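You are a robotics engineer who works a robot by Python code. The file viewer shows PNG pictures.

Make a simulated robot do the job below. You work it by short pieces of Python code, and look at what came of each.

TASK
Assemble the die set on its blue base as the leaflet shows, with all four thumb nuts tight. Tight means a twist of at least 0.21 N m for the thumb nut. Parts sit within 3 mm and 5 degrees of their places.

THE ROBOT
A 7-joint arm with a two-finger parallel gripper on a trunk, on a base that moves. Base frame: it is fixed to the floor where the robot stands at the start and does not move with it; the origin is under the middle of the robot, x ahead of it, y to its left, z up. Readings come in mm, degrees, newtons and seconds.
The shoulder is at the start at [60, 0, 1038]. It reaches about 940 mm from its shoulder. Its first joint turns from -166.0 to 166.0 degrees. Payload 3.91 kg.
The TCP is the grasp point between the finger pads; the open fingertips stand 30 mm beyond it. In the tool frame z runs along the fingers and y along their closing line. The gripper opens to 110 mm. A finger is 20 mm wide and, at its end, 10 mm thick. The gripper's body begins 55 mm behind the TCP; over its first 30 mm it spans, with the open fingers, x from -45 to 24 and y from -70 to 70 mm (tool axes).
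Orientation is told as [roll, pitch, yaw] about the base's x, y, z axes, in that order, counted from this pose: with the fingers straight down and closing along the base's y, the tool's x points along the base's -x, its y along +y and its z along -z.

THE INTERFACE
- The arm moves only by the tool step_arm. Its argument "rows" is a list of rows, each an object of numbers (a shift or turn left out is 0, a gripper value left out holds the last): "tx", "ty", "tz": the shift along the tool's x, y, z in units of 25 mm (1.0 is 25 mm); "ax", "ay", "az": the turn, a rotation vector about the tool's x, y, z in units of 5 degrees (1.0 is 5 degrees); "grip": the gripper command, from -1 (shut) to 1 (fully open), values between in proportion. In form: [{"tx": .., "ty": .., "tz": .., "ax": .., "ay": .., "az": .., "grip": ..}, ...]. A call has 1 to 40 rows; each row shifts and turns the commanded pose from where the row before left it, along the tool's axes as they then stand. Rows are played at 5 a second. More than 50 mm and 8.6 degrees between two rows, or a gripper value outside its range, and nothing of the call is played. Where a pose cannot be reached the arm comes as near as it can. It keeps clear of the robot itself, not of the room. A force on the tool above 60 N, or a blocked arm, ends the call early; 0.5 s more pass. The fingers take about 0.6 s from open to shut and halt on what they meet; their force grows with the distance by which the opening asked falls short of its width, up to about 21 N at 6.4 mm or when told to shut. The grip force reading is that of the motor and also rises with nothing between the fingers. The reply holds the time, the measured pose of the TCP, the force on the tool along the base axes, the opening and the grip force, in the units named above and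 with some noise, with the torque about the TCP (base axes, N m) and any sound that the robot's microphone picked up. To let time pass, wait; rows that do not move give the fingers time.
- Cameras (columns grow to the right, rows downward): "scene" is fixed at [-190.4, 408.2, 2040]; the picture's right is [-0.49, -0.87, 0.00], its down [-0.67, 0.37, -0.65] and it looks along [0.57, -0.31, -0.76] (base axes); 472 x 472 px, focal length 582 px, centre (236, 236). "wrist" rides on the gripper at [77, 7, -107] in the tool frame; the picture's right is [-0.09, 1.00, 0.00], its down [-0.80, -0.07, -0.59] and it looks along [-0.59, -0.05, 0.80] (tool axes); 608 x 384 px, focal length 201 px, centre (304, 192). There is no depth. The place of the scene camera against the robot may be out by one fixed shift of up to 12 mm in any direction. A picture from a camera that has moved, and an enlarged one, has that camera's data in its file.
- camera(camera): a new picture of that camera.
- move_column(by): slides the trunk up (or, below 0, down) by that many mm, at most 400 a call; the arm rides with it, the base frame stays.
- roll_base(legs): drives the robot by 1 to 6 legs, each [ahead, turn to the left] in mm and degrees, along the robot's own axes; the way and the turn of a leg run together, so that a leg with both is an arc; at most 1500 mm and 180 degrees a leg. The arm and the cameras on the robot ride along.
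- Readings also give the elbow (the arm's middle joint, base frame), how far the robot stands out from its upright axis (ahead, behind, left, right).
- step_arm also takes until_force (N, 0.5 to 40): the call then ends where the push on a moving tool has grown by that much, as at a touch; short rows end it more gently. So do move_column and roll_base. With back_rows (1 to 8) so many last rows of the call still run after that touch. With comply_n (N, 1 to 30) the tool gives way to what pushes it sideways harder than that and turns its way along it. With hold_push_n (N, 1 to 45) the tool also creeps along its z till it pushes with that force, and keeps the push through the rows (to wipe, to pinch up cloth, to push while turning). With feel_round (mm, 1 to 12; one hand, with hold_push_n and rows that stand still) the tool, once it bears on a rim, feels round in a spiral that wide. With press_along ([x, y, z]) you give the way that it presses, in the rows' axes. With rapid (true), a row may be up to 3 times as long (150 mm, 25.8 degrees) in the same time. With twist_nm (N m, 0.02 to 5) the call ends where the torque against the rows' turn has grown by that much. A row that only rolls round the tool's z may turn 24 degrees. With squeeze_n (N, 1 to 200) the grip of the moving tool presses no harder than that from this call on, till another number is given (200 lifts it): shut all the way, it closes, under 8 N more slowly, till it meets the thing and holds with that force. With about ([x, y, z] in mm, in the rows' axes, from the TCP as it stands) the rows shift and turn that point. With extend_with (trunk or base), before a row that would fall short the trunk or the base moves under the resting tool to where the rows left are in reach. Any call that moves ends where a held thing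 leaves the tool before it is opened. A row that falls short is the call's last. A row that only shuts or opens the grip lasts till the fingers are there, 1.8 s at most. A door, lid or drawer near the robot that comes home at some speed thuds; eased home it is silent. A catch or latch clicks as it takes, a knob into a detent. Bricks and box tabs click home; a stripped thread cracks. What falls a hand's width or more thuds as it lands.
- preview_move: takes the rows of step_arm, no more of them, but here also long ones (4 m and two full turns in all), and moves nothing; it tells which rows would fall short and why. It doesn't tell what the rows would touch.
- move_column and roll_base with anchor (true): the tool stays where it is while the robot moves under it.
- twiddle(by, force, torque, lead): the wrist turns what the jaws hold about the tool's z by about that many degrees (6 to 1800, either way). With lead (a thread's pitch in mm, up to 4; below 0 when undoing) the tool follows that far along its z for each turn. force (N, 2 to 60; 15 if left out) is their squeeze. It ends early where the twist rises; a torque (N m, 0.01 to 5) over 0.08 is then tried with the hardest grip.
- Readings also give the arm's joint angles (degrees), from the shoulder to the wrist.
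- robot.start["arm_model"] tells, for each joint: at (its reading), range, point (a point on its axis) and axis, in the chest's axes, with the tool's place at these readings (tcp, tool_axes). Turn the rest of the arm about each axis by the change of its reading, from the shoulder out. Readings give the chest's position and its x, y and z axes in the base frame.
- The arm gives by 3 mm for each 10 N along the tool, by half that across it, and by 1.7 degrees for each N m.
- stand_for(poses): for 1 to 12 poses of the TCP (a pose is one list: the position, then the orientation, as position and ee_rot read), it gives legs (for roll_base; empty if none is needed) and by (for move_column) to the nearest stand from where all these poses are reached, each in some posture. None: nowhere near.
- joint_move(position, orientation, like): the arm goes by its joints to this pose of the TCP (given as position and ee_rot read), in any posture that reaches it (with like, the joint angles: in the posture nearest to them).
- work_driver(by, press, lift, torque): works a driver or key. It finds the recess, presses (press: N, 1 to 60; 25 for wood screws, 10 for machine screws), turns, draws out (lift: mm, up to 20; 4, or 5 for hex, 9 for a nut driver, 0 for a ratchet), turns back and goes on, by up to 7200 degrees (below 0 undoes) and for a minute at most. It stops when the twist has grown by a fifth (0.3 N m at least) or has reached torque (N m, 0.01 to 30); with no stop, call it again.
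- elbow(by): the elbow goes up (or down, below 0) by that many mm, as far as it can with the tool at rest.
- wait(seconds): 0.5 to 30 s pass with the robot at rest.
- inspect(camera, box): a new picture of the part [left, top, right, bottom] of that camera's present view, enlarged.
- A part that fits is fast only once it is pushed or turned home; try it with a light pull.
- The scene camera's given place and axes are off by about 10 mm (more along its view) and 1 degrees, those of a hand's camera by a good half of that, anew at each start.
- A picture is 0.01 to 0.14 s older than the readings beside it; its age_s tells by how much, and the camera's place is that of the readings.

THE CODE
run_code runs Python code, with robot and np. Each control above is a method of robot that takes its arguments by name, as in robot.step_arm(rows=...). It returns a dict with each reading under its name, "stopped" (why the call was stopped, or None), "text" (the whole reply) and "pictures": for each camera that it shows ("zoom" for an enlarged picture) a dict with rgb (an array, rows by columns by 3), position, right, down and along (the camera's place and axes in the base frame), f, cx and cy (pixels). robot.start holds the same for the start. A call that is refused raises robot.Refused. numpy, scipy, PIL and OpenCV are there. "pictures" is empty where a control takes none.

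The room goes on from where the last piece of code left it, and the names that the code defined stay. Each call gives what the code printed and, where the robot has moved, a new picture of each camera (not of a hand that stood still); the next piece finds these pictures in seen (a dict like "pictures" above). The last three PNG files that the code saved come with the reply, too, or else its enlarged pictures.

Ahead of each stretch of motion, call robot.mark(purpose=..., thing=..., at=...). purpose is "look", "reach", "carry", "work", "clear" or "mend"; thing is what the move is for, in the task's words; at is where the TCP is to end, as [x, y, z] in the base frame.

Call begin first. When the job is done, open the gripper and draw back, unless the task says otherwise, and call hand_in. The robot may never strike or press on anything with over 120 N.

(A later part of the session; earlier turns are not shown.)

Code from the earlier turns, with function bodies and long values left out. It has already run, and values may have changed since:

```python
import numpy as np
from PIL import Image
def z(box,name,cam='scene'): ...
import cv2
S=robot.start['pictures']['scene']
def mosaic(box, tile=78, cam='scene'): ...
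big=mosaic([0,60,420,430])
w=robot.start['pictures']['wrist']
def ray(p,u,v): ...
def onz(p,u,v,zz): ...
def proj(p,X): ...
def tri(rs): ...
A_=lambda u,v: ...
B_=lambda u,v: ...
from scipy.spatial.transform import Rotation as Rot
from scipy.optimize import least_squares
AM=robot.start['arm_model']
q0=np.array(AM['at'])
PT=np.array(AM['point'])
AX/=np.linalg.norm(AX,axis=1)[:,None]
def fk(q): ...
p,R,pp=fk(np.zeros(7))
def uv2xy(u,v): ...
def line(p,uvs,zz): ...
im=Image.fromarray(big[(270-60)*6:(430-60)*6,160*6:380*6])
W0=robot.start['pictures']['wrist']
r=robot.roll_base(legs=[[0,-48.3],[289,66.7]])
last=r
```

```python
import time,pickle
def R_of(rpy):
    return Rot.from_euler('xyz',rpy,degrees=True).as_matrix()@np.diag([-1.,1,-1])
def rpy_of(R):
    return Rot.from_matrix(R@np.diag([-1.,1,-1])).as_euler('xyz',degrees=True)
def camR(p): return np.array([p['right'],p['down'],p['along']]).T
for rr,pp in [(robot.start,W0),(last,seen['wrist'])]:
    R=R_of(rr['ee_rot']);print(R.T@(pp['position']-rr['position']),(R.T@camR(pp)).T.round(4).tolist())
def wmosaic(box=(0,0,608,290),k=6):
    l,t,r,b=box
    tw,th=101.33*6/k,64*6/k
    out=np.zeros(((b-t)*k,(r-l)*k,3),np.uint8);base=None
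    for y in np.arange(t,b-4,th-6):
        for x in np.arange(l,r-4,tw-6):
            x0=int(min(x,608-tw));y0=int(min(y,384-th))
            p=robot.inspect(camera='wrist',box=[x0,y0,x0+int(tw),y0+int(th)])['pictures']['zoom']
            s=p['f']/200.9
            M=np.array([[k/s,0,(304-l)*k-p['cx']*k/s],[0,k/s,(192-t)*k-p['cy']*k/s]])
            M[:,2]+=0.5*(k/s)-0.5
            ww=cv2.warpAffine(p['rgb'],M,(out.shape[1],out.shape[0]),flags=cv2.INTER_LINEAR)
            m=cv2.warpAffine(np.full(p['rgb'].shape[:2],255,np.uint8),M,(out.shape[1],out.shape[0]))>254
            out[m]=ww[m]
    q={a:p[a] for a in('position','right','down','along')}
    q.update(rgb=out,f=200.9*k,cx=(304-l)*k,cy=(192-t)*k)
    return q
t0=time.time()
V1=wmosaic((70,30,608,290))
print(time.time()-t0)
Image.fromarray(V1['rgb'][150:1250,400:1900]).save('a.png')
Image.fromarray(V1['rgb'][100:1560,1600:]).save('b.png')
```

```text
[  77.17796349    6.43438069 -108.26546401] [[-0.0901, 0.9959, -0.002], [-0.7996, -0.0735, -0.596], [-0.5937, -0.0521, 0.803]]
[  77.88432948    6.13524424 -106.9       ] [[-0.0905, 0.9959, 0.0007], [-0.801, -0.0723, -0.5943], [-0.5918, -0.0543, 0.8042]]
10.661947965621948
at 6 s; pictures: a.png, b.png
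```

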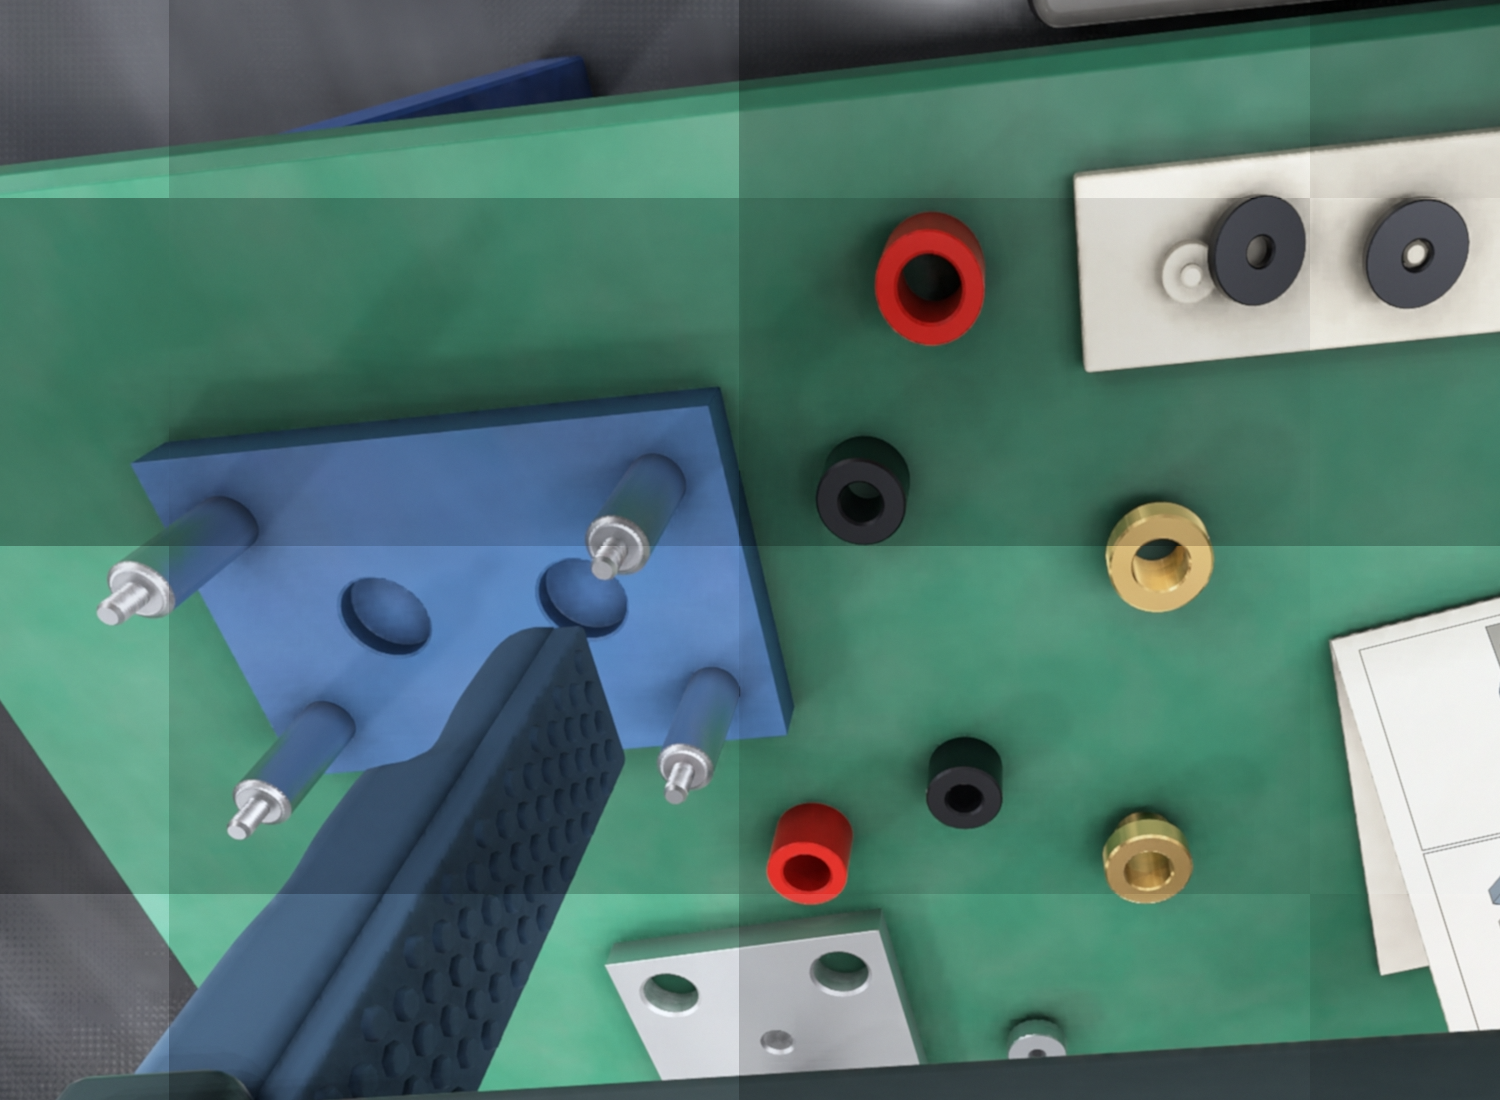

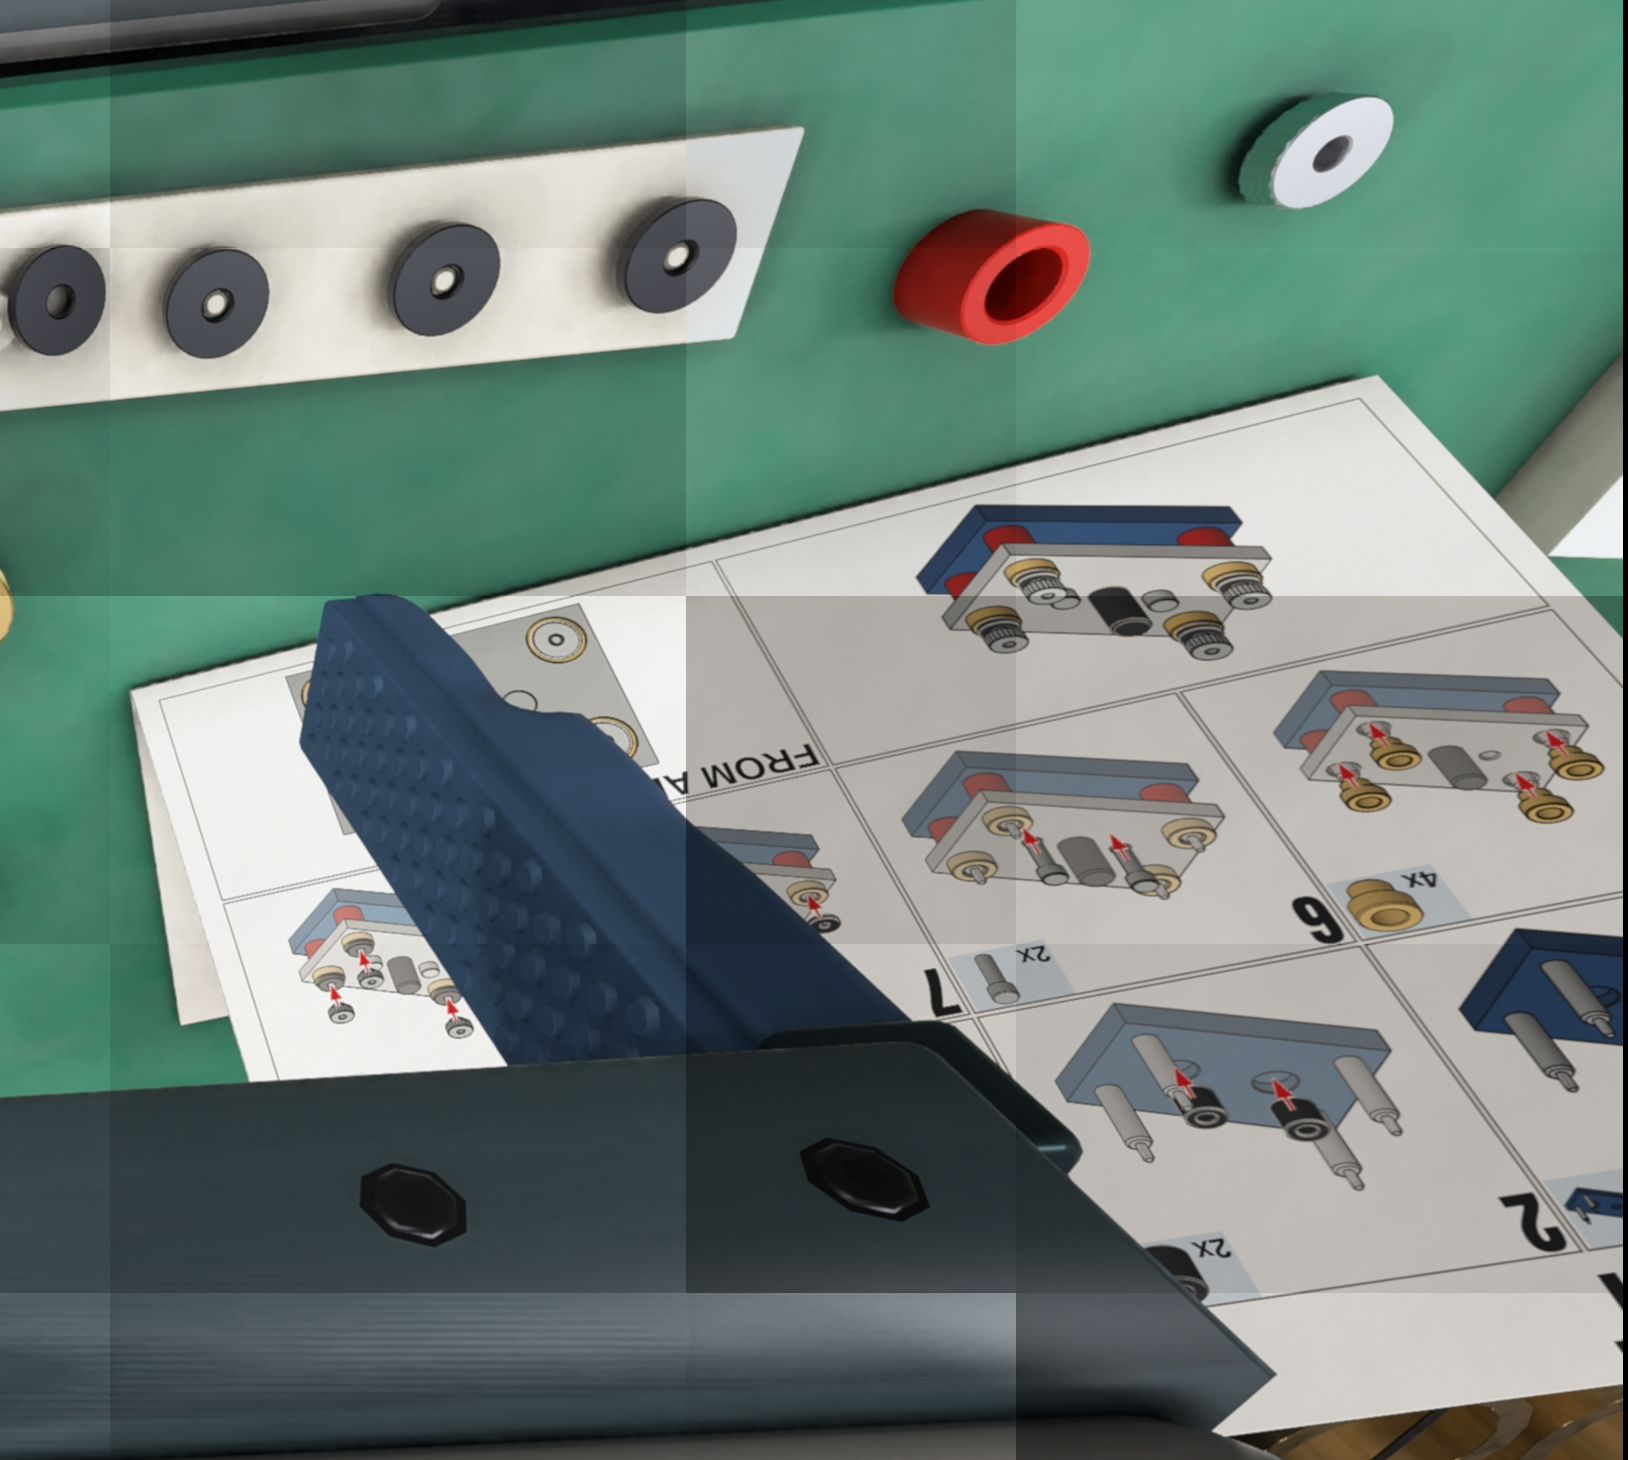

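```python
a1=lambda u,v:(u+400,v+150); b1=lambda u,v:(u+1600,v+100)
VIEWS={'S':S,'W0':W0,'V1':V1}
OBS=[]  # (view,name,u,v,sigma px)
for k,uv in dict(red1=a1(930,286),blk1=a1(860,502),blk2=a1(964,797),red3=a1(807,872),br1=a1(1159,565),br2=a1(1147,870),w1=a1(1260,251),w2=a1(1416,254),peg1=a1(1190,275),
   t1=a1(1074,176),t2=a1(1086,372),sb=a1(603,569),sc=a1(108,614),sd=a1(237,831),sa=a1(674,796),c2=a1(709,406),c3=a1(133,463),c1=a1(786,735),rec1=a1(582,598),rec2=a1(386,616),
   plc3=a1(879,930),plc4=a1(606,965),leafR=a1(1331,641),w3=b1(445,280),w4=b1(678,256),red2=b1(1024,284),nut2=b1(1331,153),leafL=b1(1379,376),t3=b1(803,128),t4=b1(733,337),
   c2b=a1(720,388),c3b=a1(167,443),nut1=a1(1037,1054),ph3=a1(840,973),ph4=a1(670,994)).items(): OBS.append(('V1',k,uv[0],uv[1],2.0))
for k,uv in dict(red1=A_(891,779),blk1=A_(817,668),blk2=A_(570,555),red3=A_(624,441),br1=A_(612,755),br2=A_(392,594),w1=A_(737,928),w2=A_(654,984),peg1=A_(760,891),
   t1=A_(862,903),t2=A_(758,830),sa=A_(804,403),sb=A_(951,490),sc=A_(1154,318),sd=A_(1010,240),c2=A_(944,657),c3=A_(1201,433),c1=A_(722,524),rec1=A_(916,517),rec2=A_(1013,436),
   plc3=A_(520,441),plc4=A_(680,300),leafR=B_(1325,217),w3=A_(544,1083),w4=A_(428,1187),red2=B_(1113,716),nut2=B_(1003,915),leafL=B_(737,938),t3=A_(425,1302),t4=A_(318,1220),
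   c2b=A_(941,690),c3b=A_(1196,464),nut1=A_(291,423),ph3=A_(511,395),ph4=A_(613,304)).items(): OBS.append(('S',k,uv[0],uv[1],0.33))
za=lambda u,v:(304+(u-47.3)*200.9/678.6,192+(v-148.1)*200.9/678.6); zb=lambda u,v:(304+(u+290)*200.9/593.4,192+(v-271.8)*200.9/593.4)
for k,uv in dict(red1=za(80,262),w1=za(197,217),w2=za(258,205),w3=za(348,179),t1=za(122,207),t2=za(146,255),red2=zb(194,254),nut2=zb(304,186),leafL=zb(373,222)).items(): OBS.append(('W0',k,uv[0],uv[1],0.5))
def corr(p,c):
    Rc=camR(p);q=dict(p)
    q['position']=np.array(p['position'])+Rc@c[:3]
    Rn=Rc@Rot.from_rotvec(np.radians(c[3:6])).as_matrix()
    q['right'],q['down'],q['along']=Rn.T
    return q
names=sorted({o[1] for o in OBS})
X0=np.array([tri([ray(VIEWS[o[0]],o[2],o[3]) for o in OBS if o[1]==n])[0] for n in names])
same=[['red1','red2','red3'],['blk1','blk2'],['br1','br2'],['w2','w3','w4'],['t1','t2','t3','t4'],['sa','sb','sc','sd'],['c1','c2','c3','rec1','rec2'],['plc3','plc4','ph3','ph4'],['nut1','nut2'],['c2b','c3b'],['leafL','leafR']]
def res(x):
    cs,cw=x[:6],x[6:12];X=dict(zip(names,x[12:].reshape(-1,3)))
    Vc={k:corr(v,cs if k=='S' else cw) for k,v in VIEWS.items()}
    out=[(proj(Vc[v],X[n])-[u,vv])/s for v,n,u,vv,s in OBS]
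    out+= [cs[:3]/12,cs[3:]/1,cw[:3]/4,cw[3:]/0.5]
    for g in same:
        zz=np.array([X[n][2] for n in g]);out.append((zz-zz.mean())/0.2)
    return np.concatenate(out)
sol=least_squares(res,np.r_[np.zeros(12),X0.ravel()],loss='soft_l1')
CS,CW=sol.x[:6],sol.x[6:12];X=dict(zip(names,sol.x[12:].reshape(-1,3)))
cov=np.linalg.inv(sol.jac.T@sol.jac)
print(CS.round(2),CW.round(2),np.sqrt(np.diag(cov))[:15].round(2),np.sqrt(np.mean(sol.fun**2)))
for n in names: print(n,X[n].round(1))
D=lambda a,b:np.linalg.norm(X[a]-X[b]).round(1)
print(D('sa','sb'),D('sc','sd'),D('sb','sc'),D('sa','sd'),D('rec1','rec2'),D('c1','c2'),D('c2','c3'),D('leafL','leafR'),D('ph3','ph4'))
```

```text
[-7.18  2.97  1.31 -0.42  1.12  0.56] [-0.88  2.32  1.1   0.24 -0.3   0.32] [6.68 6.22 5.69 0.2  0.3  0.24 4.01 4.54 3.97 0.24 0.19 0.23 4.59 4.52
 5.44] 0.3641674479558399
blk1 [ 672.5 -255.5  890.9]
blk2 [ 788.9 -195.5  890.9]
br1 [ 672.2 -147.   892.4]
br2 [ 807.7 -111.5  892.4]
c1 [ 775.6 -270.5  887.8]
c2 [ 651.4 -310.4  887.9]
c2b [ 651.4 -310.7  866.7]
c3 [ 713.3 -503.7  887.8]
c3b [ 713.5 -504.   866.7]
leafL [496.1 298.9 871.8]
leafR [697.2 -66.7 871.8]
nut1 [ 939.8 -129.   883. ]
nut2 [448.4 210.5 883. ]
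peg1 [ 577.7 -164.3  887.4]
ph3 [ 905.7 -231.9  882.6]
ph4 [ 937.5 -309.4  882.6]
plc3 [ 875.2 -218.5  882.6]
plc4 [ 924.1 -339.9  882.6]
rec1 [ 732.6 -351.2  887.8]
rec2 [ 755.7 -423.1  887.8]
red1 [ 596.7 -244.1  896. ]
red2 [498.1 138.1 896. ]
red3 [ 837.7 -254.1  896. ]
sa [ 760.1 -299.8  961.6]
sb [ 680.6 -325.1  961.6]
sc [ 728.2 -473.4  961.5]
sd [ 807.4 -447.5  961.5]
t1 [ 559.7 -205.9  875.1]
t2 [ 616.5 -187.7  875.1]
t3 [475.3  58.4 875.1]
t4 [531.   76.4 875.1]
w1 [ 566.3 -145.   886.4]
w2 [556.4 -97.6 889. ]
w3 [535.  -31.4 889.1]
w4 [513.8  34.7 889. ]
83.5 83.3 155.7 155.1 75.4 130.5 202.9 417.2 83.8
at 6 s; pictures: none, as the robot has not moved
```

```python
from scipy.spatial.transform import Slerp
LOG=[]
MT=np.array([77.2,6.7,-107.2]);MR=None
def logpose(r,p):
    R=R_of(r['ee_rot']);LOG.append((R.T@(np.array(p['position'])-r['position']),R.T@camR(p)))
    global MR,MT
    MR=Rot.from_matrix([l[1] for l in LOG]).mean().as_matrix()
    MT=(np.sum([l[0] for l in LOG],0)+4*np.array([77,7,-107.]))/(len(LOG)+4)
logpose(robot.start,W0);logpose(last,V1)
def toolpose(p):
    R=Rot.from_matrix(camR(p)).as_matrix()@MR.T
    return np.array(p['position'])-R@MT,R
def now():
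    return toolpose(robot.camera(camera='wrist')['pictures']['wrist'])
def G(mm): return float(np.clip(mm/55-1,-1,1))
def RY(yaw,pitch=0,roll=0): return R_of([roll,pitch,yaw])
def blend(P,rb):
    P=[np.array(p,float) for p in P];out=[P[0]]
    for i in range(1,len(P)-1):
        a,b,c=P[i-1],P[i],P[i+1];la,lc=np.linalg.norm(a-b),np.linalg.norm(c-b)
        r_=rb[i-1] if np.ndim(rb) else rb
        ra=min(r_,la*(0.5 if i>1 else 0.9));rc=min(r_,lc*(0.5 if i<len(P)-2 else 0.9))
        s=b+(a-b)/la*ra;e=b+(c-b)/lc*rc
        for t in np.linspace(0,1,25): out.append((1-t)**2*s+2*t*(1-t)*b+t*t*e)
    out.append(P[-1]);out=np.array(out)
    s=np.r_[0,np.cumsum(np.linalg.norm(np.diff(out,axis=0),axis=1))]
    k=np.r_[True,np.diff(s)>1e-9];out,s=out[k],s[k]
    if len(s)<2: return np.repeat(out[:1],400,0),0.
    ss=np.linspace(0,s[-1],400)
    return np.stack([np.interp(ss,s,out[:,j]) for j in range(3)],1),s[-1]
def plan(way,R1=None,rb=40,rot=(0,1),vmax=42,wmax=8,acc=14,start=None,yawdir=None):
    p0,R0=start if start is not None else now()
    if R1 is None: R1=R0
    P,L=blend([p0]+list(way),rb);f=np.linspace(0,1,len(P))
    g=np.clip((f-rot[0])/(rot[1]-rot[0]),0,1);g=0.5*g+0.5*g*g*(3-2*g)
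    Rs=Slerp([0,1],Rot.from_matrix([R0,R1]))(g)
    da=np.degrees((Rs[:-1].inv()*Rs[1:]).magnitude());dp=np.linalg.norm(np.diff(P,axis=0),axis=1)
    ds=np.maximum(np.hypot(dp,0),da*vmax/wmax)+1e-9
    s=np.r_[0,np.cumsum(ds)]
    v=np.minimum(vmax,np.sqrt(2*acc*np.minimum(s[:-1]+ds/2,s[-1]-s[:-1]-ds/2)))
    t=np.r_[0,np.cumsum(ds/v)];n=max(1,int(np.ceil(t[-1])))
    fi=np.interp(np.linspace(0,t[-1],n+1),t,f)
    PP=np.stack([np.interp(fi,f,P[:,j]) for j in range(3)],1)
    RR=Slerp([0,1],Rot.from_matrix([R0,R1]))(np.interp(fi,f,g)).as_matrix()
    return PP,RR,fi
def torows(PP,RR):
    rows=[]
    for i in range(len(PP)-1):
        t=RR[i].T@(PP[i+1]-PP[i])/25;a=np.degrees(Rot.from_matrix(RR[i].T@RR[i+1]).as_rotvec())/5
        rows.append(dict(tx=float(t[0]),ty=float(t[1]),tz=float(t[2]),ax=float(a[0]),ay=float(a[1]),az=float(a[2])))
    return rows
def report(r,tgt=None,log=True):
    global last
    last=r
    p=r['pictures'].get('wrist') if r.get('pictures') else None
    if p is None: p=robot.camera(camera='wrist')['pictures']['wrist']
    if log: logpose(r,p)
    pp,R=toolpose(p)
    print('t',r['t'],'TCP',pp.round(2),'rpy',rpy_of(R).round(2),('err',(pp-tgt).round(2)) if tgt is not None else '','F',r['wrist_force'],'M',r['moment'],'open',r['opening'],'gf',r['grip_force'],'stop',r['stopped'])
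    print('   q',r['joint angles'],'elbow',r['elbow'],'chest',r['chest position'])
    known=('t:','position','ee_rot','wrist_force','moment','opening','grip_force','joint angles','elbow','trunk travel','robot x','stands out','chest')
    ex=[l for l in r['text'].split('\n') if not l.startswith(known)]
    if ex: print('   ',ex)
    return pp,R
def go(way,R1=None,grip=None,gripat=0,tail=[],kw={},**k):
    PP,RR,fi=plan(way,R1,**k);rows=torows(PP,RR)
    if grip is not None:
        for i,row in enumerate(rows):
            if fi[i]>=gripat: row['grip']=G(grip)
    rows+=tail
    assert len(rows)<=40,len(rows)
    r=robot.step_arm(rows=rows,**kw)
    return report(r,np.array(way[-1],float))
def prev(way,R1=None,**k):
    PP,RR,fi=plan(way,R1,**k);r=robot.preview_move(rows=torows(PP,RR));print(len(PP)-1,'rows',r['text']);return r
tgt=[672.5,-255.5,1010]
prev([[660,-250,1110],tgt],RY(50),rb=60)
robot.mark(purpose='reach',thing='black die button',at=[672.5,-255.5,909])
go([[665,-252,1100],tgt],RY(50),grip=56,rb=60)
V2=wmosaic((70,0,560,240))
Image.fromarray(V2['rgb']).resize((1960,960)).save('a.png')
```

```text
8 rows every row is in reach
t 7.7 TCP [ 673.98 -255.44 1012.37] rpy [4.000e-02 1.500e-01 4.995e+01] ('err', array([1.48, 0.06, 2.37])) F [0.3, 0.1, -0.5] M [0.0, -0.01, 0.01] open 55.8 gf 0.1 stop None
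   q [19.8, 12.6, -30.6, 117.2, 7.9, 52.2, -86.8] elbow [431.3, -77.0, 1404.4] chest [260.4, -73.6, 1038.2]
    ["joints allow a turn about the tool's z of: [310.0, -90.0]"]
at 8 s; pictures: scene, wrist, a.png
```

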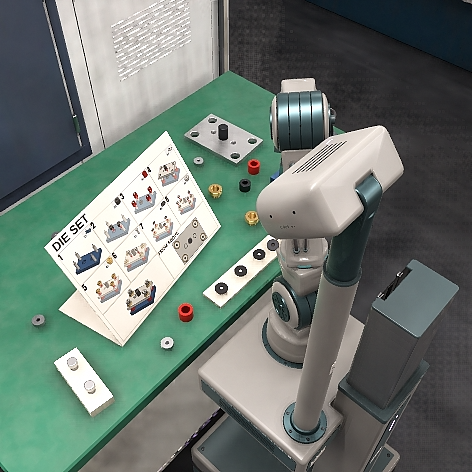

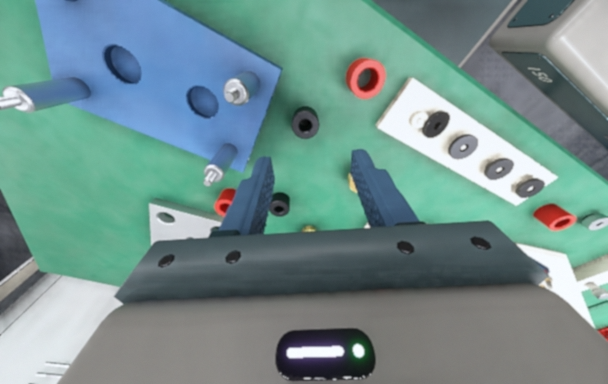

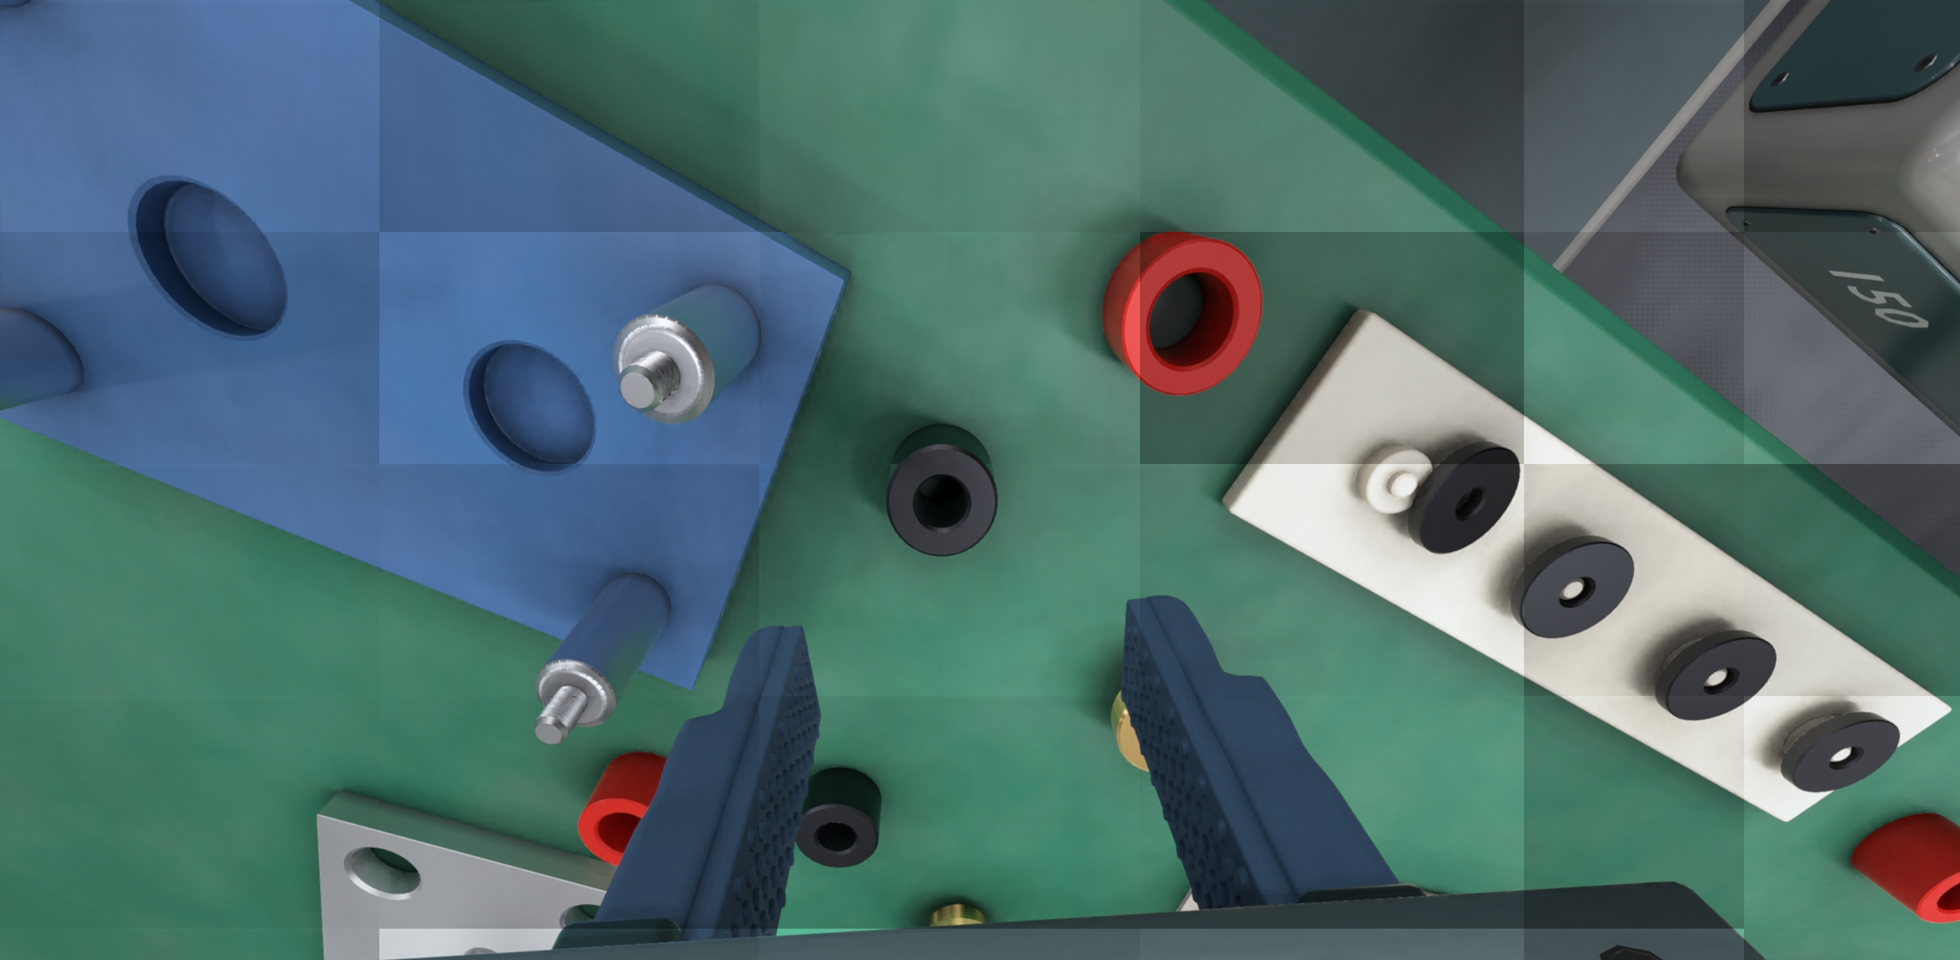

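```python
from scipy.ndimage import map_coordinates,gaussian_filter
from scipy.optimize import minimize
from PIL import ImageDraw
print(now()[0])
TH=np.linspace(0,2*np.pi,120,endpoint=False)
def circ(C,r,th=TH,Rn=None):
    d=np.stack([np.cos(th),np.sin(th),0*th],1)
    if Rn is not None: d=d@Rn.T
    return np.asarray(C,float)+r*d
def fitc(view,C,r,dxy=2.5,dr=1.0,sig=1.0,arc=None,cw=None,Rn=None,step=0.25):
    """fit a level circle near C; returns centre at the same z, radius, score, crop with overlay"""
    v=corr(view,CW if cw is None else cw);C=np.array(C,float)
    uv=proj(v,circ(C,r+dxy+dr+3,Rn=Rn));H,W=v['rgb'].shape[:2]
    x0,y0=np.clip(uv.min(0)-8,0,[W-2,H-2]).astype(int);x1,y1=np.clip(uv.max(0)+8,2,[W,H]).astype(int)
    im=v['rgb'][y0:y1,x0:x1].astype(float)
    L=np.sqrt(im+8)*8
    gx=gaussian_filter(L,(sig,sig,0),order=(0,1,0));gy=gaussian_filter(L,(sig,sig,0),order=(1,0,0))
    Jxx,Jxy,Jyy=(gx*gx).sum(2),(gx*gy).sum(2),(gy*gy).sum(2)
    th=TH
    if arc is not None: # angles (deg) measured from the direction toward the camera
        d=v['position']-C;a0=np.arctan2(d[1],d[0]);th=a0+np.radians(np.concatenate([np.arange(a,b,3.) for a,b in arc]))
    p=proj(v,circ(C,r,th,Rn));tn=proj(v,circ(C,r,th+0.01,Rn))-p;n=np.stack([tn[:,1],-tn[:,0]],1);n/=np.linalg.norm(n,axis=1)[:,None]
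    U=circ([0,0,0],1,th,Rn)
    def score(par):
        par=np.atleast_2d(par)
        P=C+np.c_[par[:,:2],np.zeros(len(par))][:,None,:]+par[:,2,None,None]*U[None]
        q=proj(v,P)-[x0+.5,y0+.5];co=[q[...,1],q[...,0]]
        e=map_coordinates(Jxx,co,order=1)*n[:,0]**2+2*map_coordinates(Jxy,co,order=1)*n[:,0]*n[:,1]+map_coordinates(Jyy,co,order=1)*n[:,1]**2
        return np.log1p(np.sqrt(np.maximum(e,0))).mean(1)
    g=np.arange(-dxy,dxy+1e-6,step);gr=r+np.arange(-dr,dr+1e-6,step) if dr>0 else np.array([r])
    grid=np.stack(np.meshgrid(g,g,gr),-1).reshape(-1,3);b=grid[np.argmax(score(grid))]
    for st in(step/2,step/5,step/12):
        g=np.arange(-3,4)*st;grid=b+np.stack(np.meshgrid(g,g,g if dr>0 else [0]),-1).reshape(-1,3);sc=score(grid);b=grid[np.argmax(sc)]
    Cn=C+[b[0],b[1],0];k=300/max(x1-x0,y1-y0)
    ov=Image.fromarray(v['rgb'][y0:y1,x0:x1]).resize((int((x1-x0)*k),int((y1-y0)*k)),Image.BICUBIC);dd=ImageDraw.Draw(ov)
    for q in (proj(v,circ(Cn,b[2],th[::2],Rn))-[x0,y0])*k: dd.ellipse([q[0]-.8,q[1]-.8,q[0]+.8,q[1]+.8],fill=(255,255,0))
    return dict(C=Cn,r=b[2],s=sc.max(),uv=proj(v,Cn),ov=ov,ang=b[2]/((Cn-v['position'])@v['along']))
def sheet(items,name,cols=6):
    n=len(items);cols=min(cols,n);im=Image.new('RGB',(300*cols,312*((n+cols-1)//cols)));d=ImageDraw.Draw(im)
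    for i,(t,o) in enumerate(items):
        im.paste(o,(300*(i%cols),312*(i//cols)+12));d.text((300*(i%cols),312*(i//cols)),t)
    im.save(name)
VIEWS['V2']=V2
RAD=dict(red=10.2,blk=7.2,rec=16.5,s=3.2,w=17,br=10.2,ph=14)
def kind(n): return 's' if n in('sa','sb','sc','sd') else n.rstrip('0123456789')
items=[];FO={}
for vn,ns in {'V1':['red1','red2','red3','blk1','blk2','rec1','rec2','sa','sb','sc','sd','w2','w3','w4','br1','br2','ph3','ph4'],'V2':['red1','blk1','blk2','rec1','rec2','sa','sb','w2','w3','w4','ph4']}.items():
    for n in ns:
        f=fitc(VIEWS[vn],X[n],RAD[kind(n)],dxy=1 if vn=='V1' else 3,dr=1.)
        FO[vn,n]=f;items.append((f"{vn} {n} r={f['r']:.2f} d={(f['C']-X[n])[:2].round(2)}",f['ov']))
sheet(items,'a.png')
```

```text
[ 673.9804486  -255.43782064 1012.37429562]
at 8 s; pictures: a.png
```

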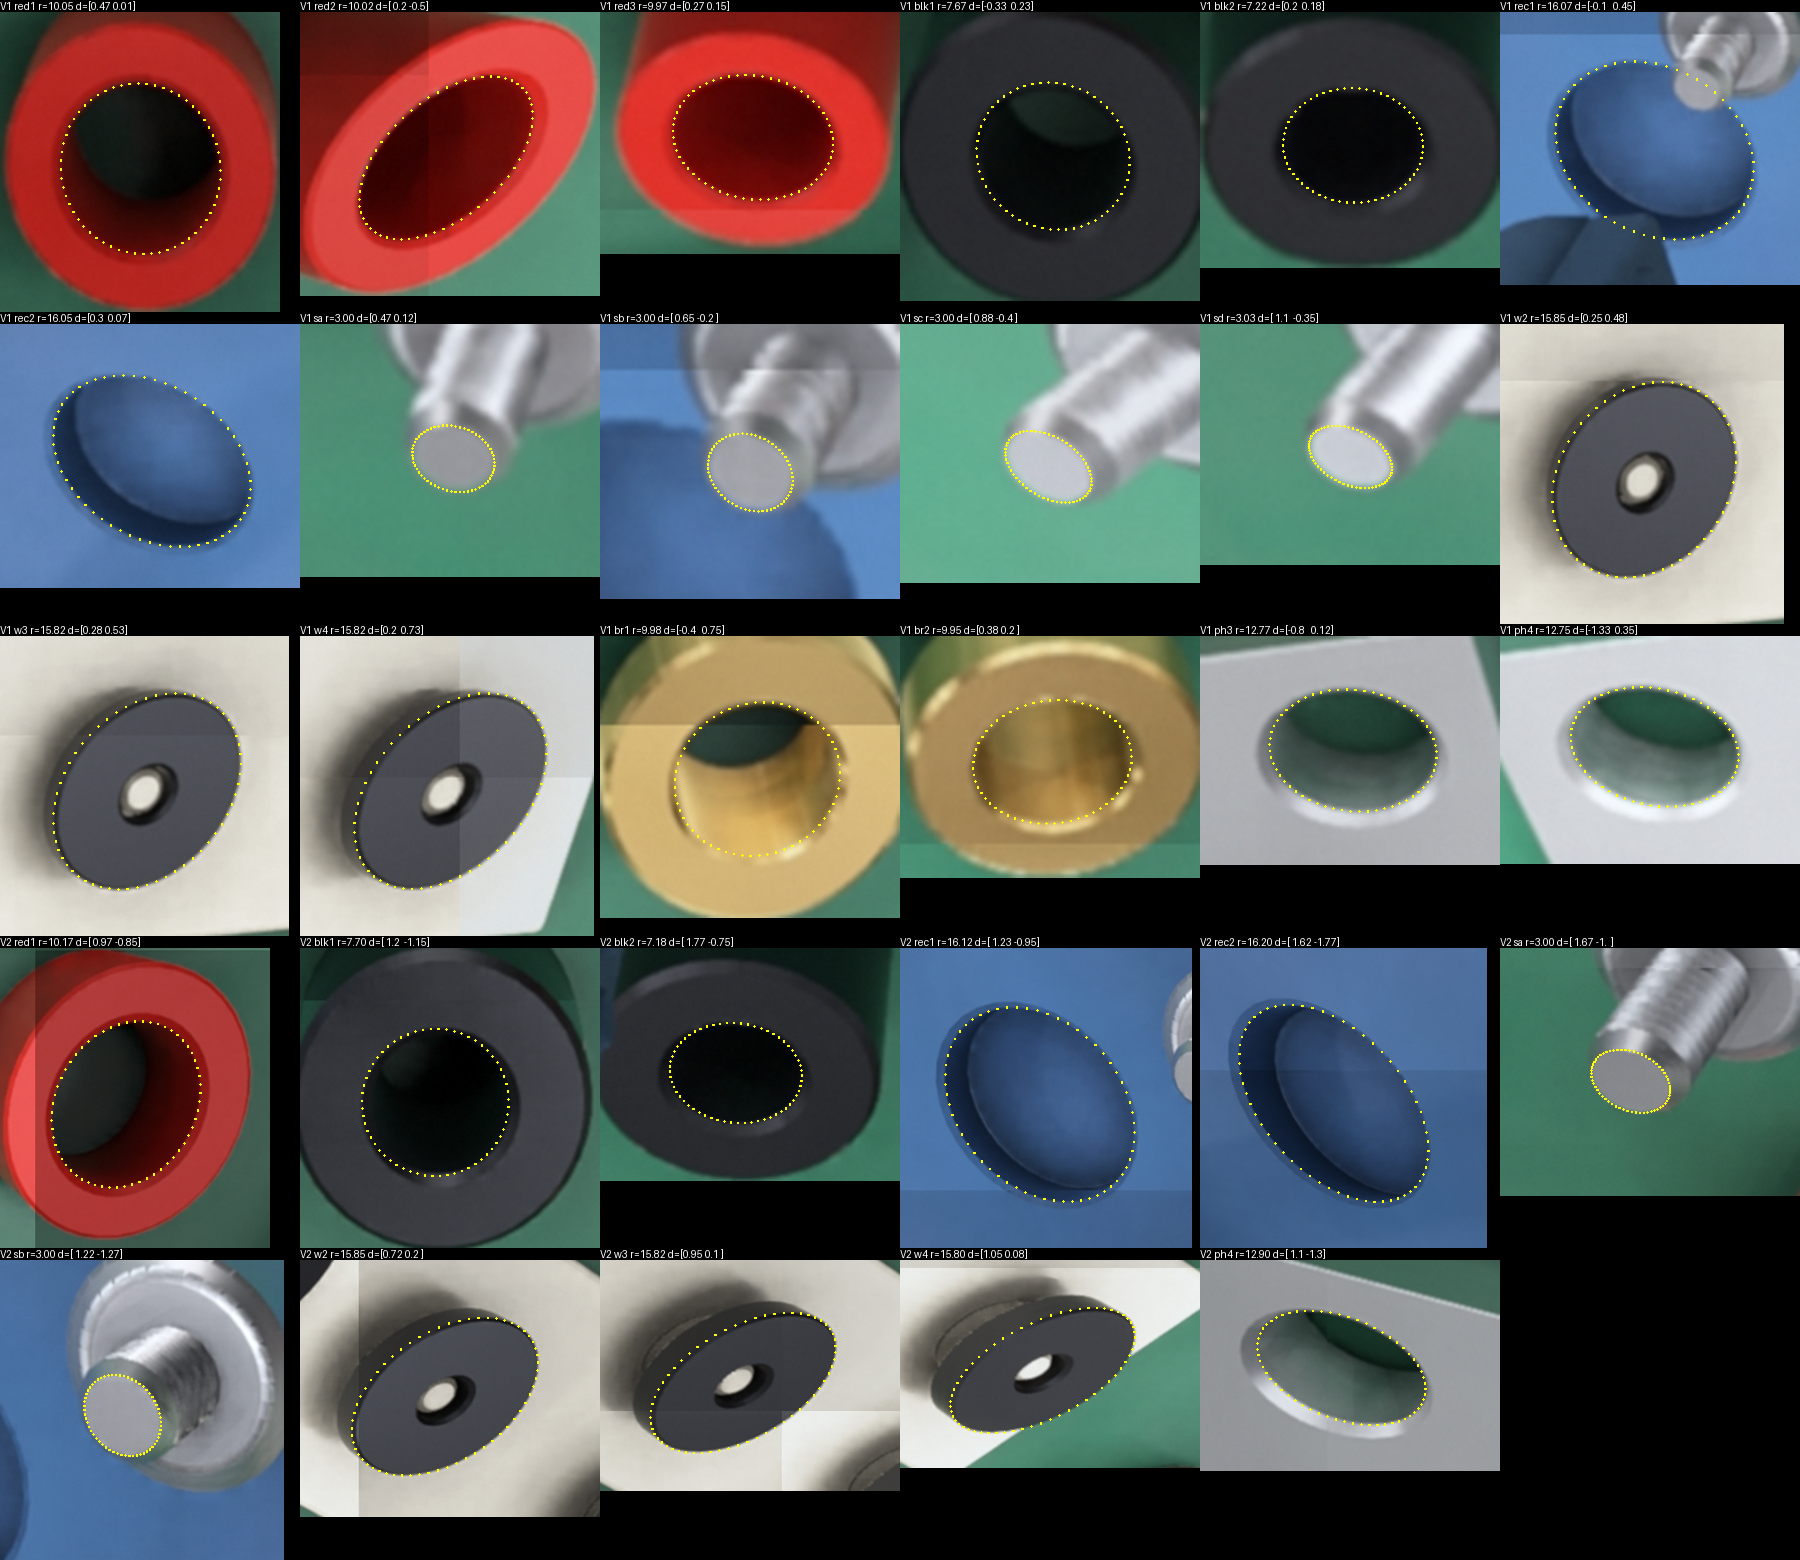

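```python
def crop(v,c,h,k=4,grid=20):
    x0,y0=int(c[0]-h),int(c[1]-h)
    im=Image.fromarray(v['rgb']).crop((x0,y0,x0+2*h,y0+2*h)).resize((2*h*k,2*h*k),Image.BICUBIC)
    im=Image.fromarray((255*(np.array(im)/255.)**0.7).astype(np.uint8));d=ImageDraw.Draw(im)
    for x in range((x0//grid+1)*grid,x0+2*h,grid): d.line([((x-x0)*k,0),((x-x0)*k,8)],fill='yellow');d.text(((x-x0)*k-10,10),str(x),fill='yellow')
    for y in range((y0//grid+1)*grid,y0+2*h,grid): d.line([(0,(y-y0)*k),(8,(y-y0)*k)],fill='yellow');d.text((10,(y-y0)*k-5),str(y),fill='yellow')
    print('crop origin',x0,y0,'k',k)
    return im
ims=[crop(V1,a1(590,700),110),crop(V1,b1(330,680),110),crop(V2,(1200,1020),110),crop(V2,(1710,990),110)]
o=Image.new('RGB',(1760,1760))
for i,im in enumerate(ims): o.paste(im,(880*(i%2),880*(i//2)))
o.save('a.png')
```

```text
crop origin 880 740 k 4
crop origin 1820 670 k 4
crop origin 1090 910 k 4
crop origin 1600 880 k 4
at 8 s; pictures: a.png
```

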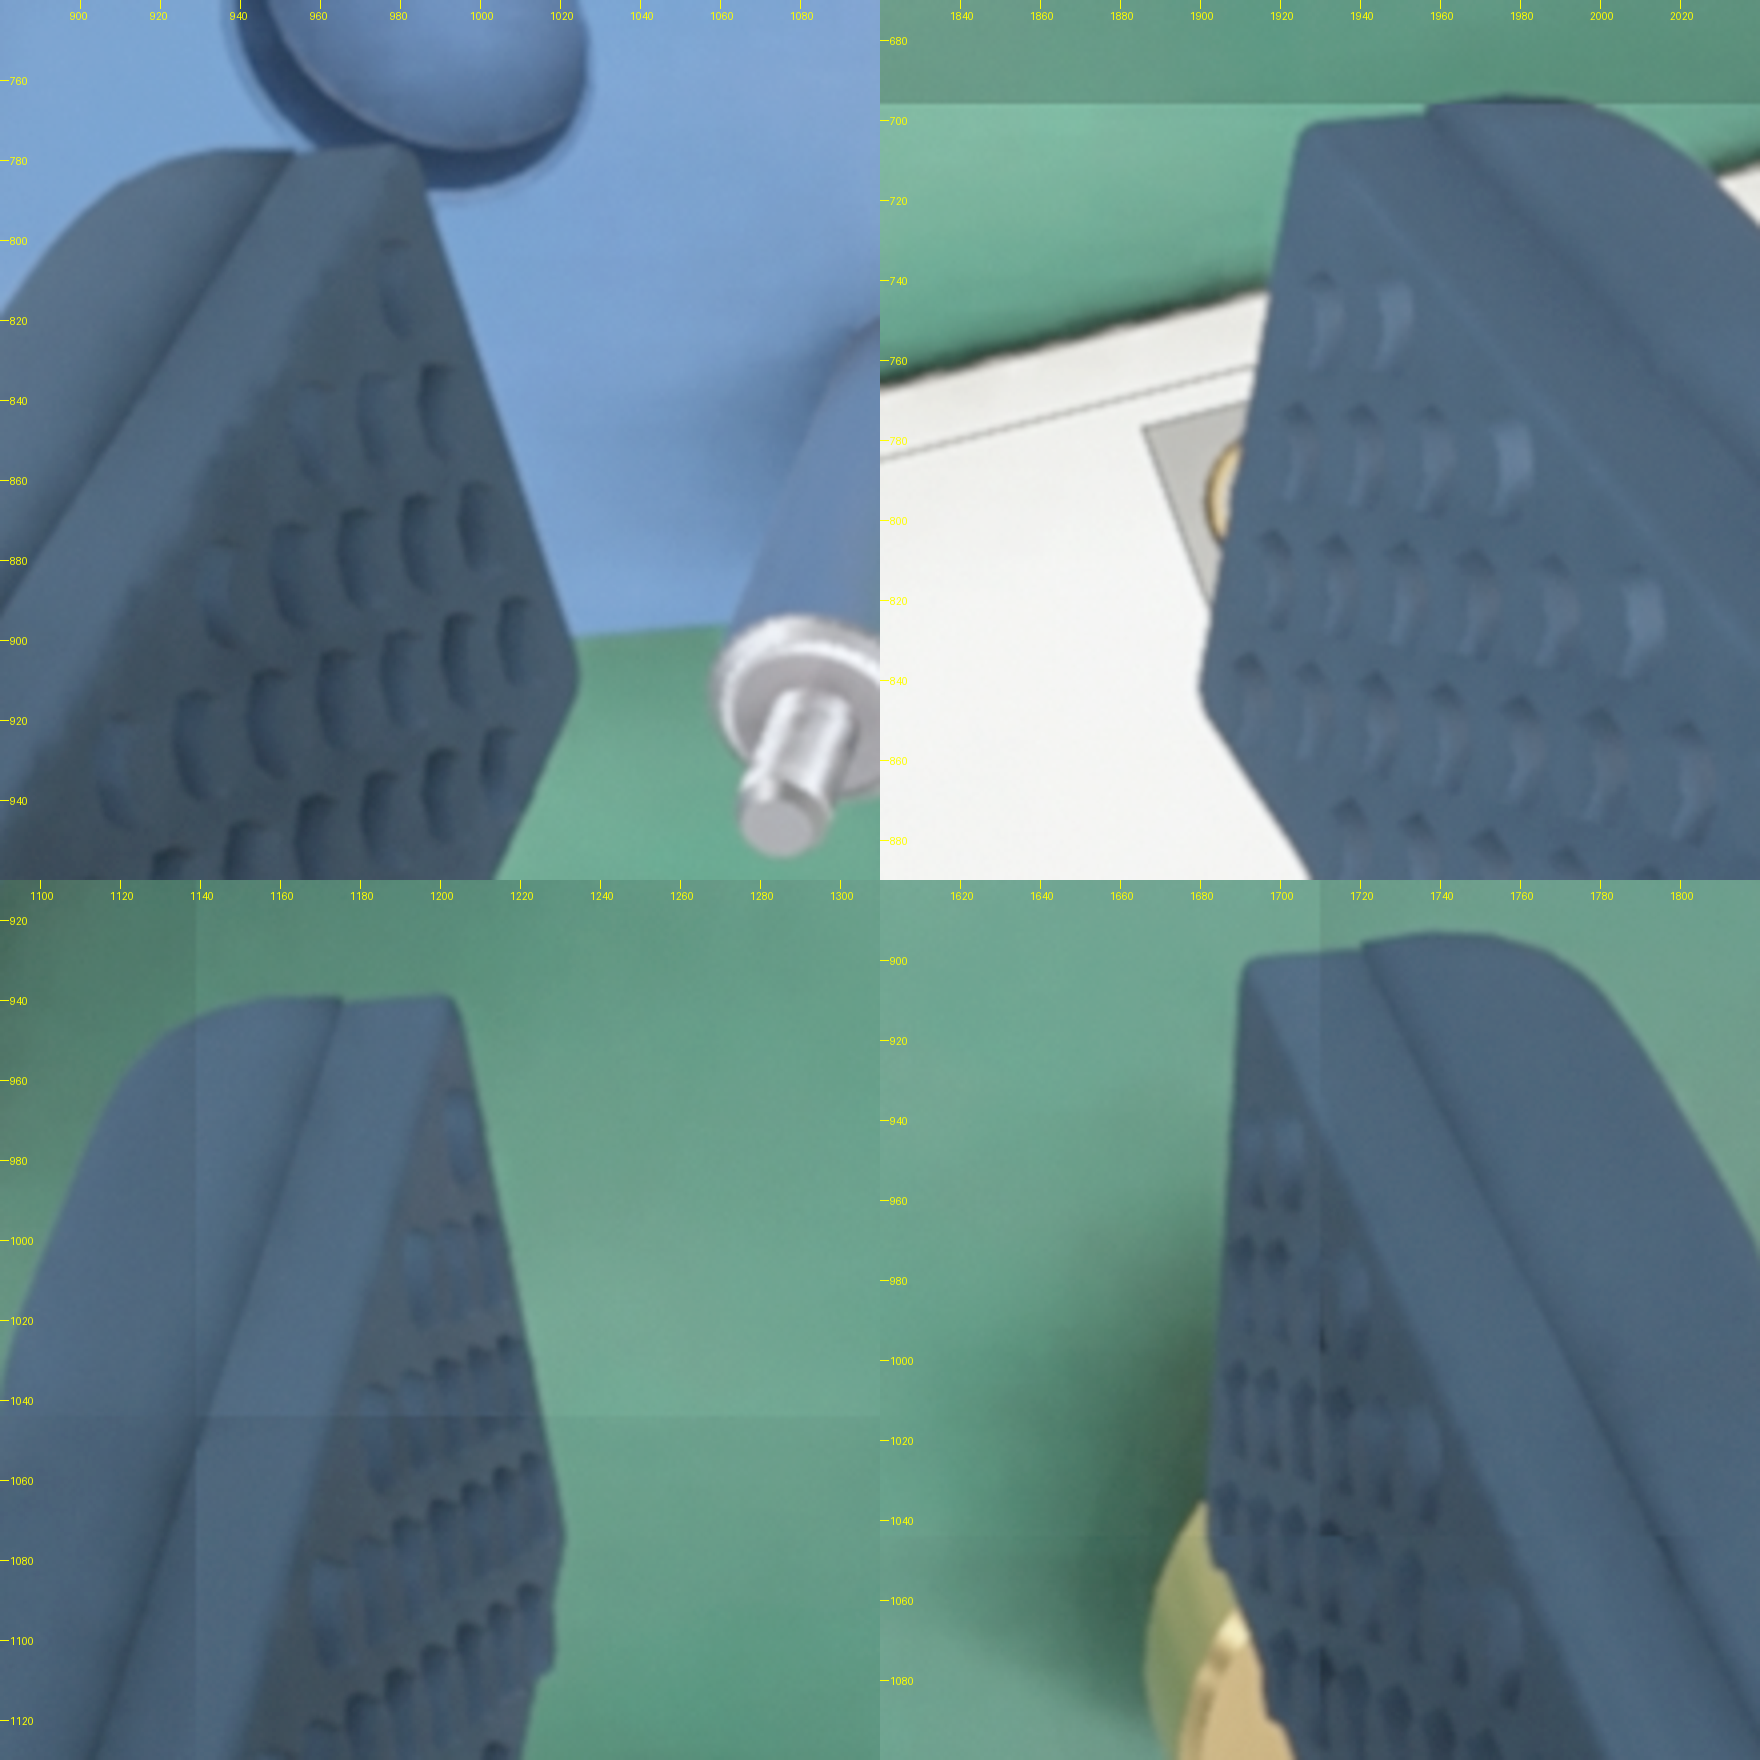

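```python
FING=[('V1',109.95,-1,1,983,775.8),('V1',109.95,-1,-1,1025.8,910),('V1',109.95,1,1,1924.8,700.8),('V1',109.95,1,-1,1899.5,845),
      ('V2',55.9,-1,1,1203.8,938.3),('V2',55.9,-1,-1,1232,1074.5),('V2',55.9,1,1,1690.5,899.5),('V2',55.9,1,-1,1681.5,1047)]
FOBS=[(vn,'F'+n,f['uv'][0],f['uv'][1],0.5 if kind(n) in('s','w') else 0.9) for (vn,n),f in FO.items()]
for (vn,n),f in FO.items(): X['F'+n]=f['C'].copy()
SAME=same+[['Fred1','Fred2','Fred3'],['Fsa','Fsb','Fsc','Fsd'],['Frec1','Frec2'],['Fw2','Fw3','Fw4'],['Fph3','Fph4'],['Fbr1','Fbr2']]
DV={}
def vcorr(vn,cw=None,dv=None):
    v=corr(VIEWS[vn],CW if cw is None else cw);d=DV.get(vn,np.zeros(6)) if dv is None else dv
    return corr(v,d)
def BA(sp=0.5,sr=0.05,verbose=True,useS=True):
    global CS,CW,FP
    obs=[o for o in OBS+FOBS if useS or o[0] not in('S','W0')]
    ns=sorted({o[1] for o in obs});vs=sorted({o[0] for o in obs}-{'S'});ix={n:i for i,n in enumerate(ns)}
    byv={v:[o for o in obs if o[0]==v] for v in vs+['S']}
    arr={v:(np.array([ix[o[1]] for o in l],int),np.array([o[2:4] for o in l]).reshape(-1,2),np.array([o[4] for o in l])) for v,l in byv.items()}
    Xi=np.array([X[n] for n in ns])
    def res(x):
        cs,cw,fp=x[:6],x[6:12],x[12:15];dv=x[15:15+6*len(vs)].reshape(-1,6);XX=x[15+6*len(vs):].reshape(-1,3)
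        out=[]
        for v in vs+['S']:
            i,uv,s=arr[v]
            if len(i)==0: continue
            vc=corr(S,cs) if v=='S' else vcorr(v,cw,dv[vs.index(v)])
            out.append(((proj(vc,XX[i])-uv)/s[:,None]).ravel())
        for v,op,sy,sx,u,vv in FING:
            p,R=toolpose(VIEWS[v]);out.append((proj(corr(VIEWS[v],cw),p+R@[sx*fp[0],sy*(op/2+fp[1]),fp[2]])-[u,vv])/1.5)
        out+=[cs[:3]/12,cs[3:],cw[:3]/4,cw[3:]/0.5,[(fp[0]-10)/1,fp[1]/0.5,(fp[2]-30)/0.2],(dv[:,:3]/sp).ravel(),(dv[:,3:]/sr).ravel(),((XX-Xi)/30).ravel()]
        for g in SAME:
            zz=np.array([XX[ix[n],2] for n in g if n in ix])
            if len(zz)>1: out.append((zz-zz.mean())/0.1)
        for n in ns:
            if n[0]=='F' and n[1:] in ix: out.append((XX[ix[n]]-XX[ix[n[1:]]])/[0.4,0.4,1.0])
        return np.concatenate(out)
    x0=np.r_[CS,CW,10,0,30,np.concatenate([DV.get(v,np.zeros(6)) for v in vs]),Xi.ravel()]
    sol=least_squares(res,x0,loss='soft_l1')
    CS,CW,FP=sol.x[:6],sol.x[6:12],sol.x[12:15]
    for i,v in enumerate(vs): DV[v]=sol.x[15+6*i:21+6*i]
    X.update(zip(ns,sol.x[15+6*len(vs):].reshape(-1,3)))
    sd=np.sqrt(np.diag(np.linalg.inv(sol.jac.T@sol.jac)))
    if verbose:
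        print('CW',CW.round(2),'sd',sd[6:12].round(2),'FP',FP.round(2),'cost',round(sol.cost,1),len(sol.fun))
        for v in vs: print(v,DV[v].round(2))
BA()
for n in sorted(X):
    if n[0]=='F' or n in('c2','c2b','blk1','red1','br1','nut1','plc3','t1'): print(n,X[n].round(2))
print(D('Fsa','Fsb'),D('Fsc','Fsd'),D('Fsb','Fsc'),D('Fsa','Fsd'),D('Frec1','Frec2'),D('leafL','leafR'))
```

```text
CW [-5.72  0.35  8.33 -0.04  0.13 -0.09] sd [0.27 0.34 0.75 0.11 0.09 0.08] FP [ 9.72  0.82 29.98] cost 26.8 527
V1 [ 0.22  0.23 -0.42 -0.02  0.02  0.06]
V2 [ 0.17 -0.08  0.07  0.02  0.03 -0.01]
W0 [-0.32  0.01  0.26 -0.   -0.06 -0.  ]
Fblk1 [ 678.81 -256.28  883.42]
Fblk2 [ 795.14 -194.83  884.54]
Fbr1 [ 676.49 -147.1   886.87]
Fbr2 [ 812.94 -110.59  886.87]
Fph3 [ 912.31 -230.27  875.9 ]
Fph4 [ 944.39 -307.65  875.9 ]
Frec1 [ 739.48 -351.18  881.57]
Frec2 [ 763.44 -423.18  881.58]
Fred1 [ 602.61 -245.62  889.57]
Fred2 [500.13 136.35 889.56]
Fred3 [ 844.67 -253.26  889.57]
Fsa [ 766.61 -300.01  955.42]
Fsb [ 687.1  -326.36  955.44]
Fsc [ 736.27 -474.13  955.43]
Fsd [ 815.77 -447.77  955.44]
Fw2 [560.64 -99.1  883.46]
Fw3 [538.72 -32.95 883.45]
Fw4 [516.8   33.2  883.44]
blk1 [ 678.74 -256.33  884.06]
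br1 [ 676.6  -147.23  886.79]
c2 [ 657.62 -311.38  881.54]
c2b [ 657.64 -311.63  860.53]
nut1 [ 945.94 -126.83  876.88]
plc3 [ 881.71 -217.3   876.28]
red1 [ 602.51 -245.59  889.64]
t1 [ 564.89 -207.61  868.76]
83.8 83.8 155.7 155.7 75.9 418.4
at 8 s; pictures: none, as the robot has not moved
```

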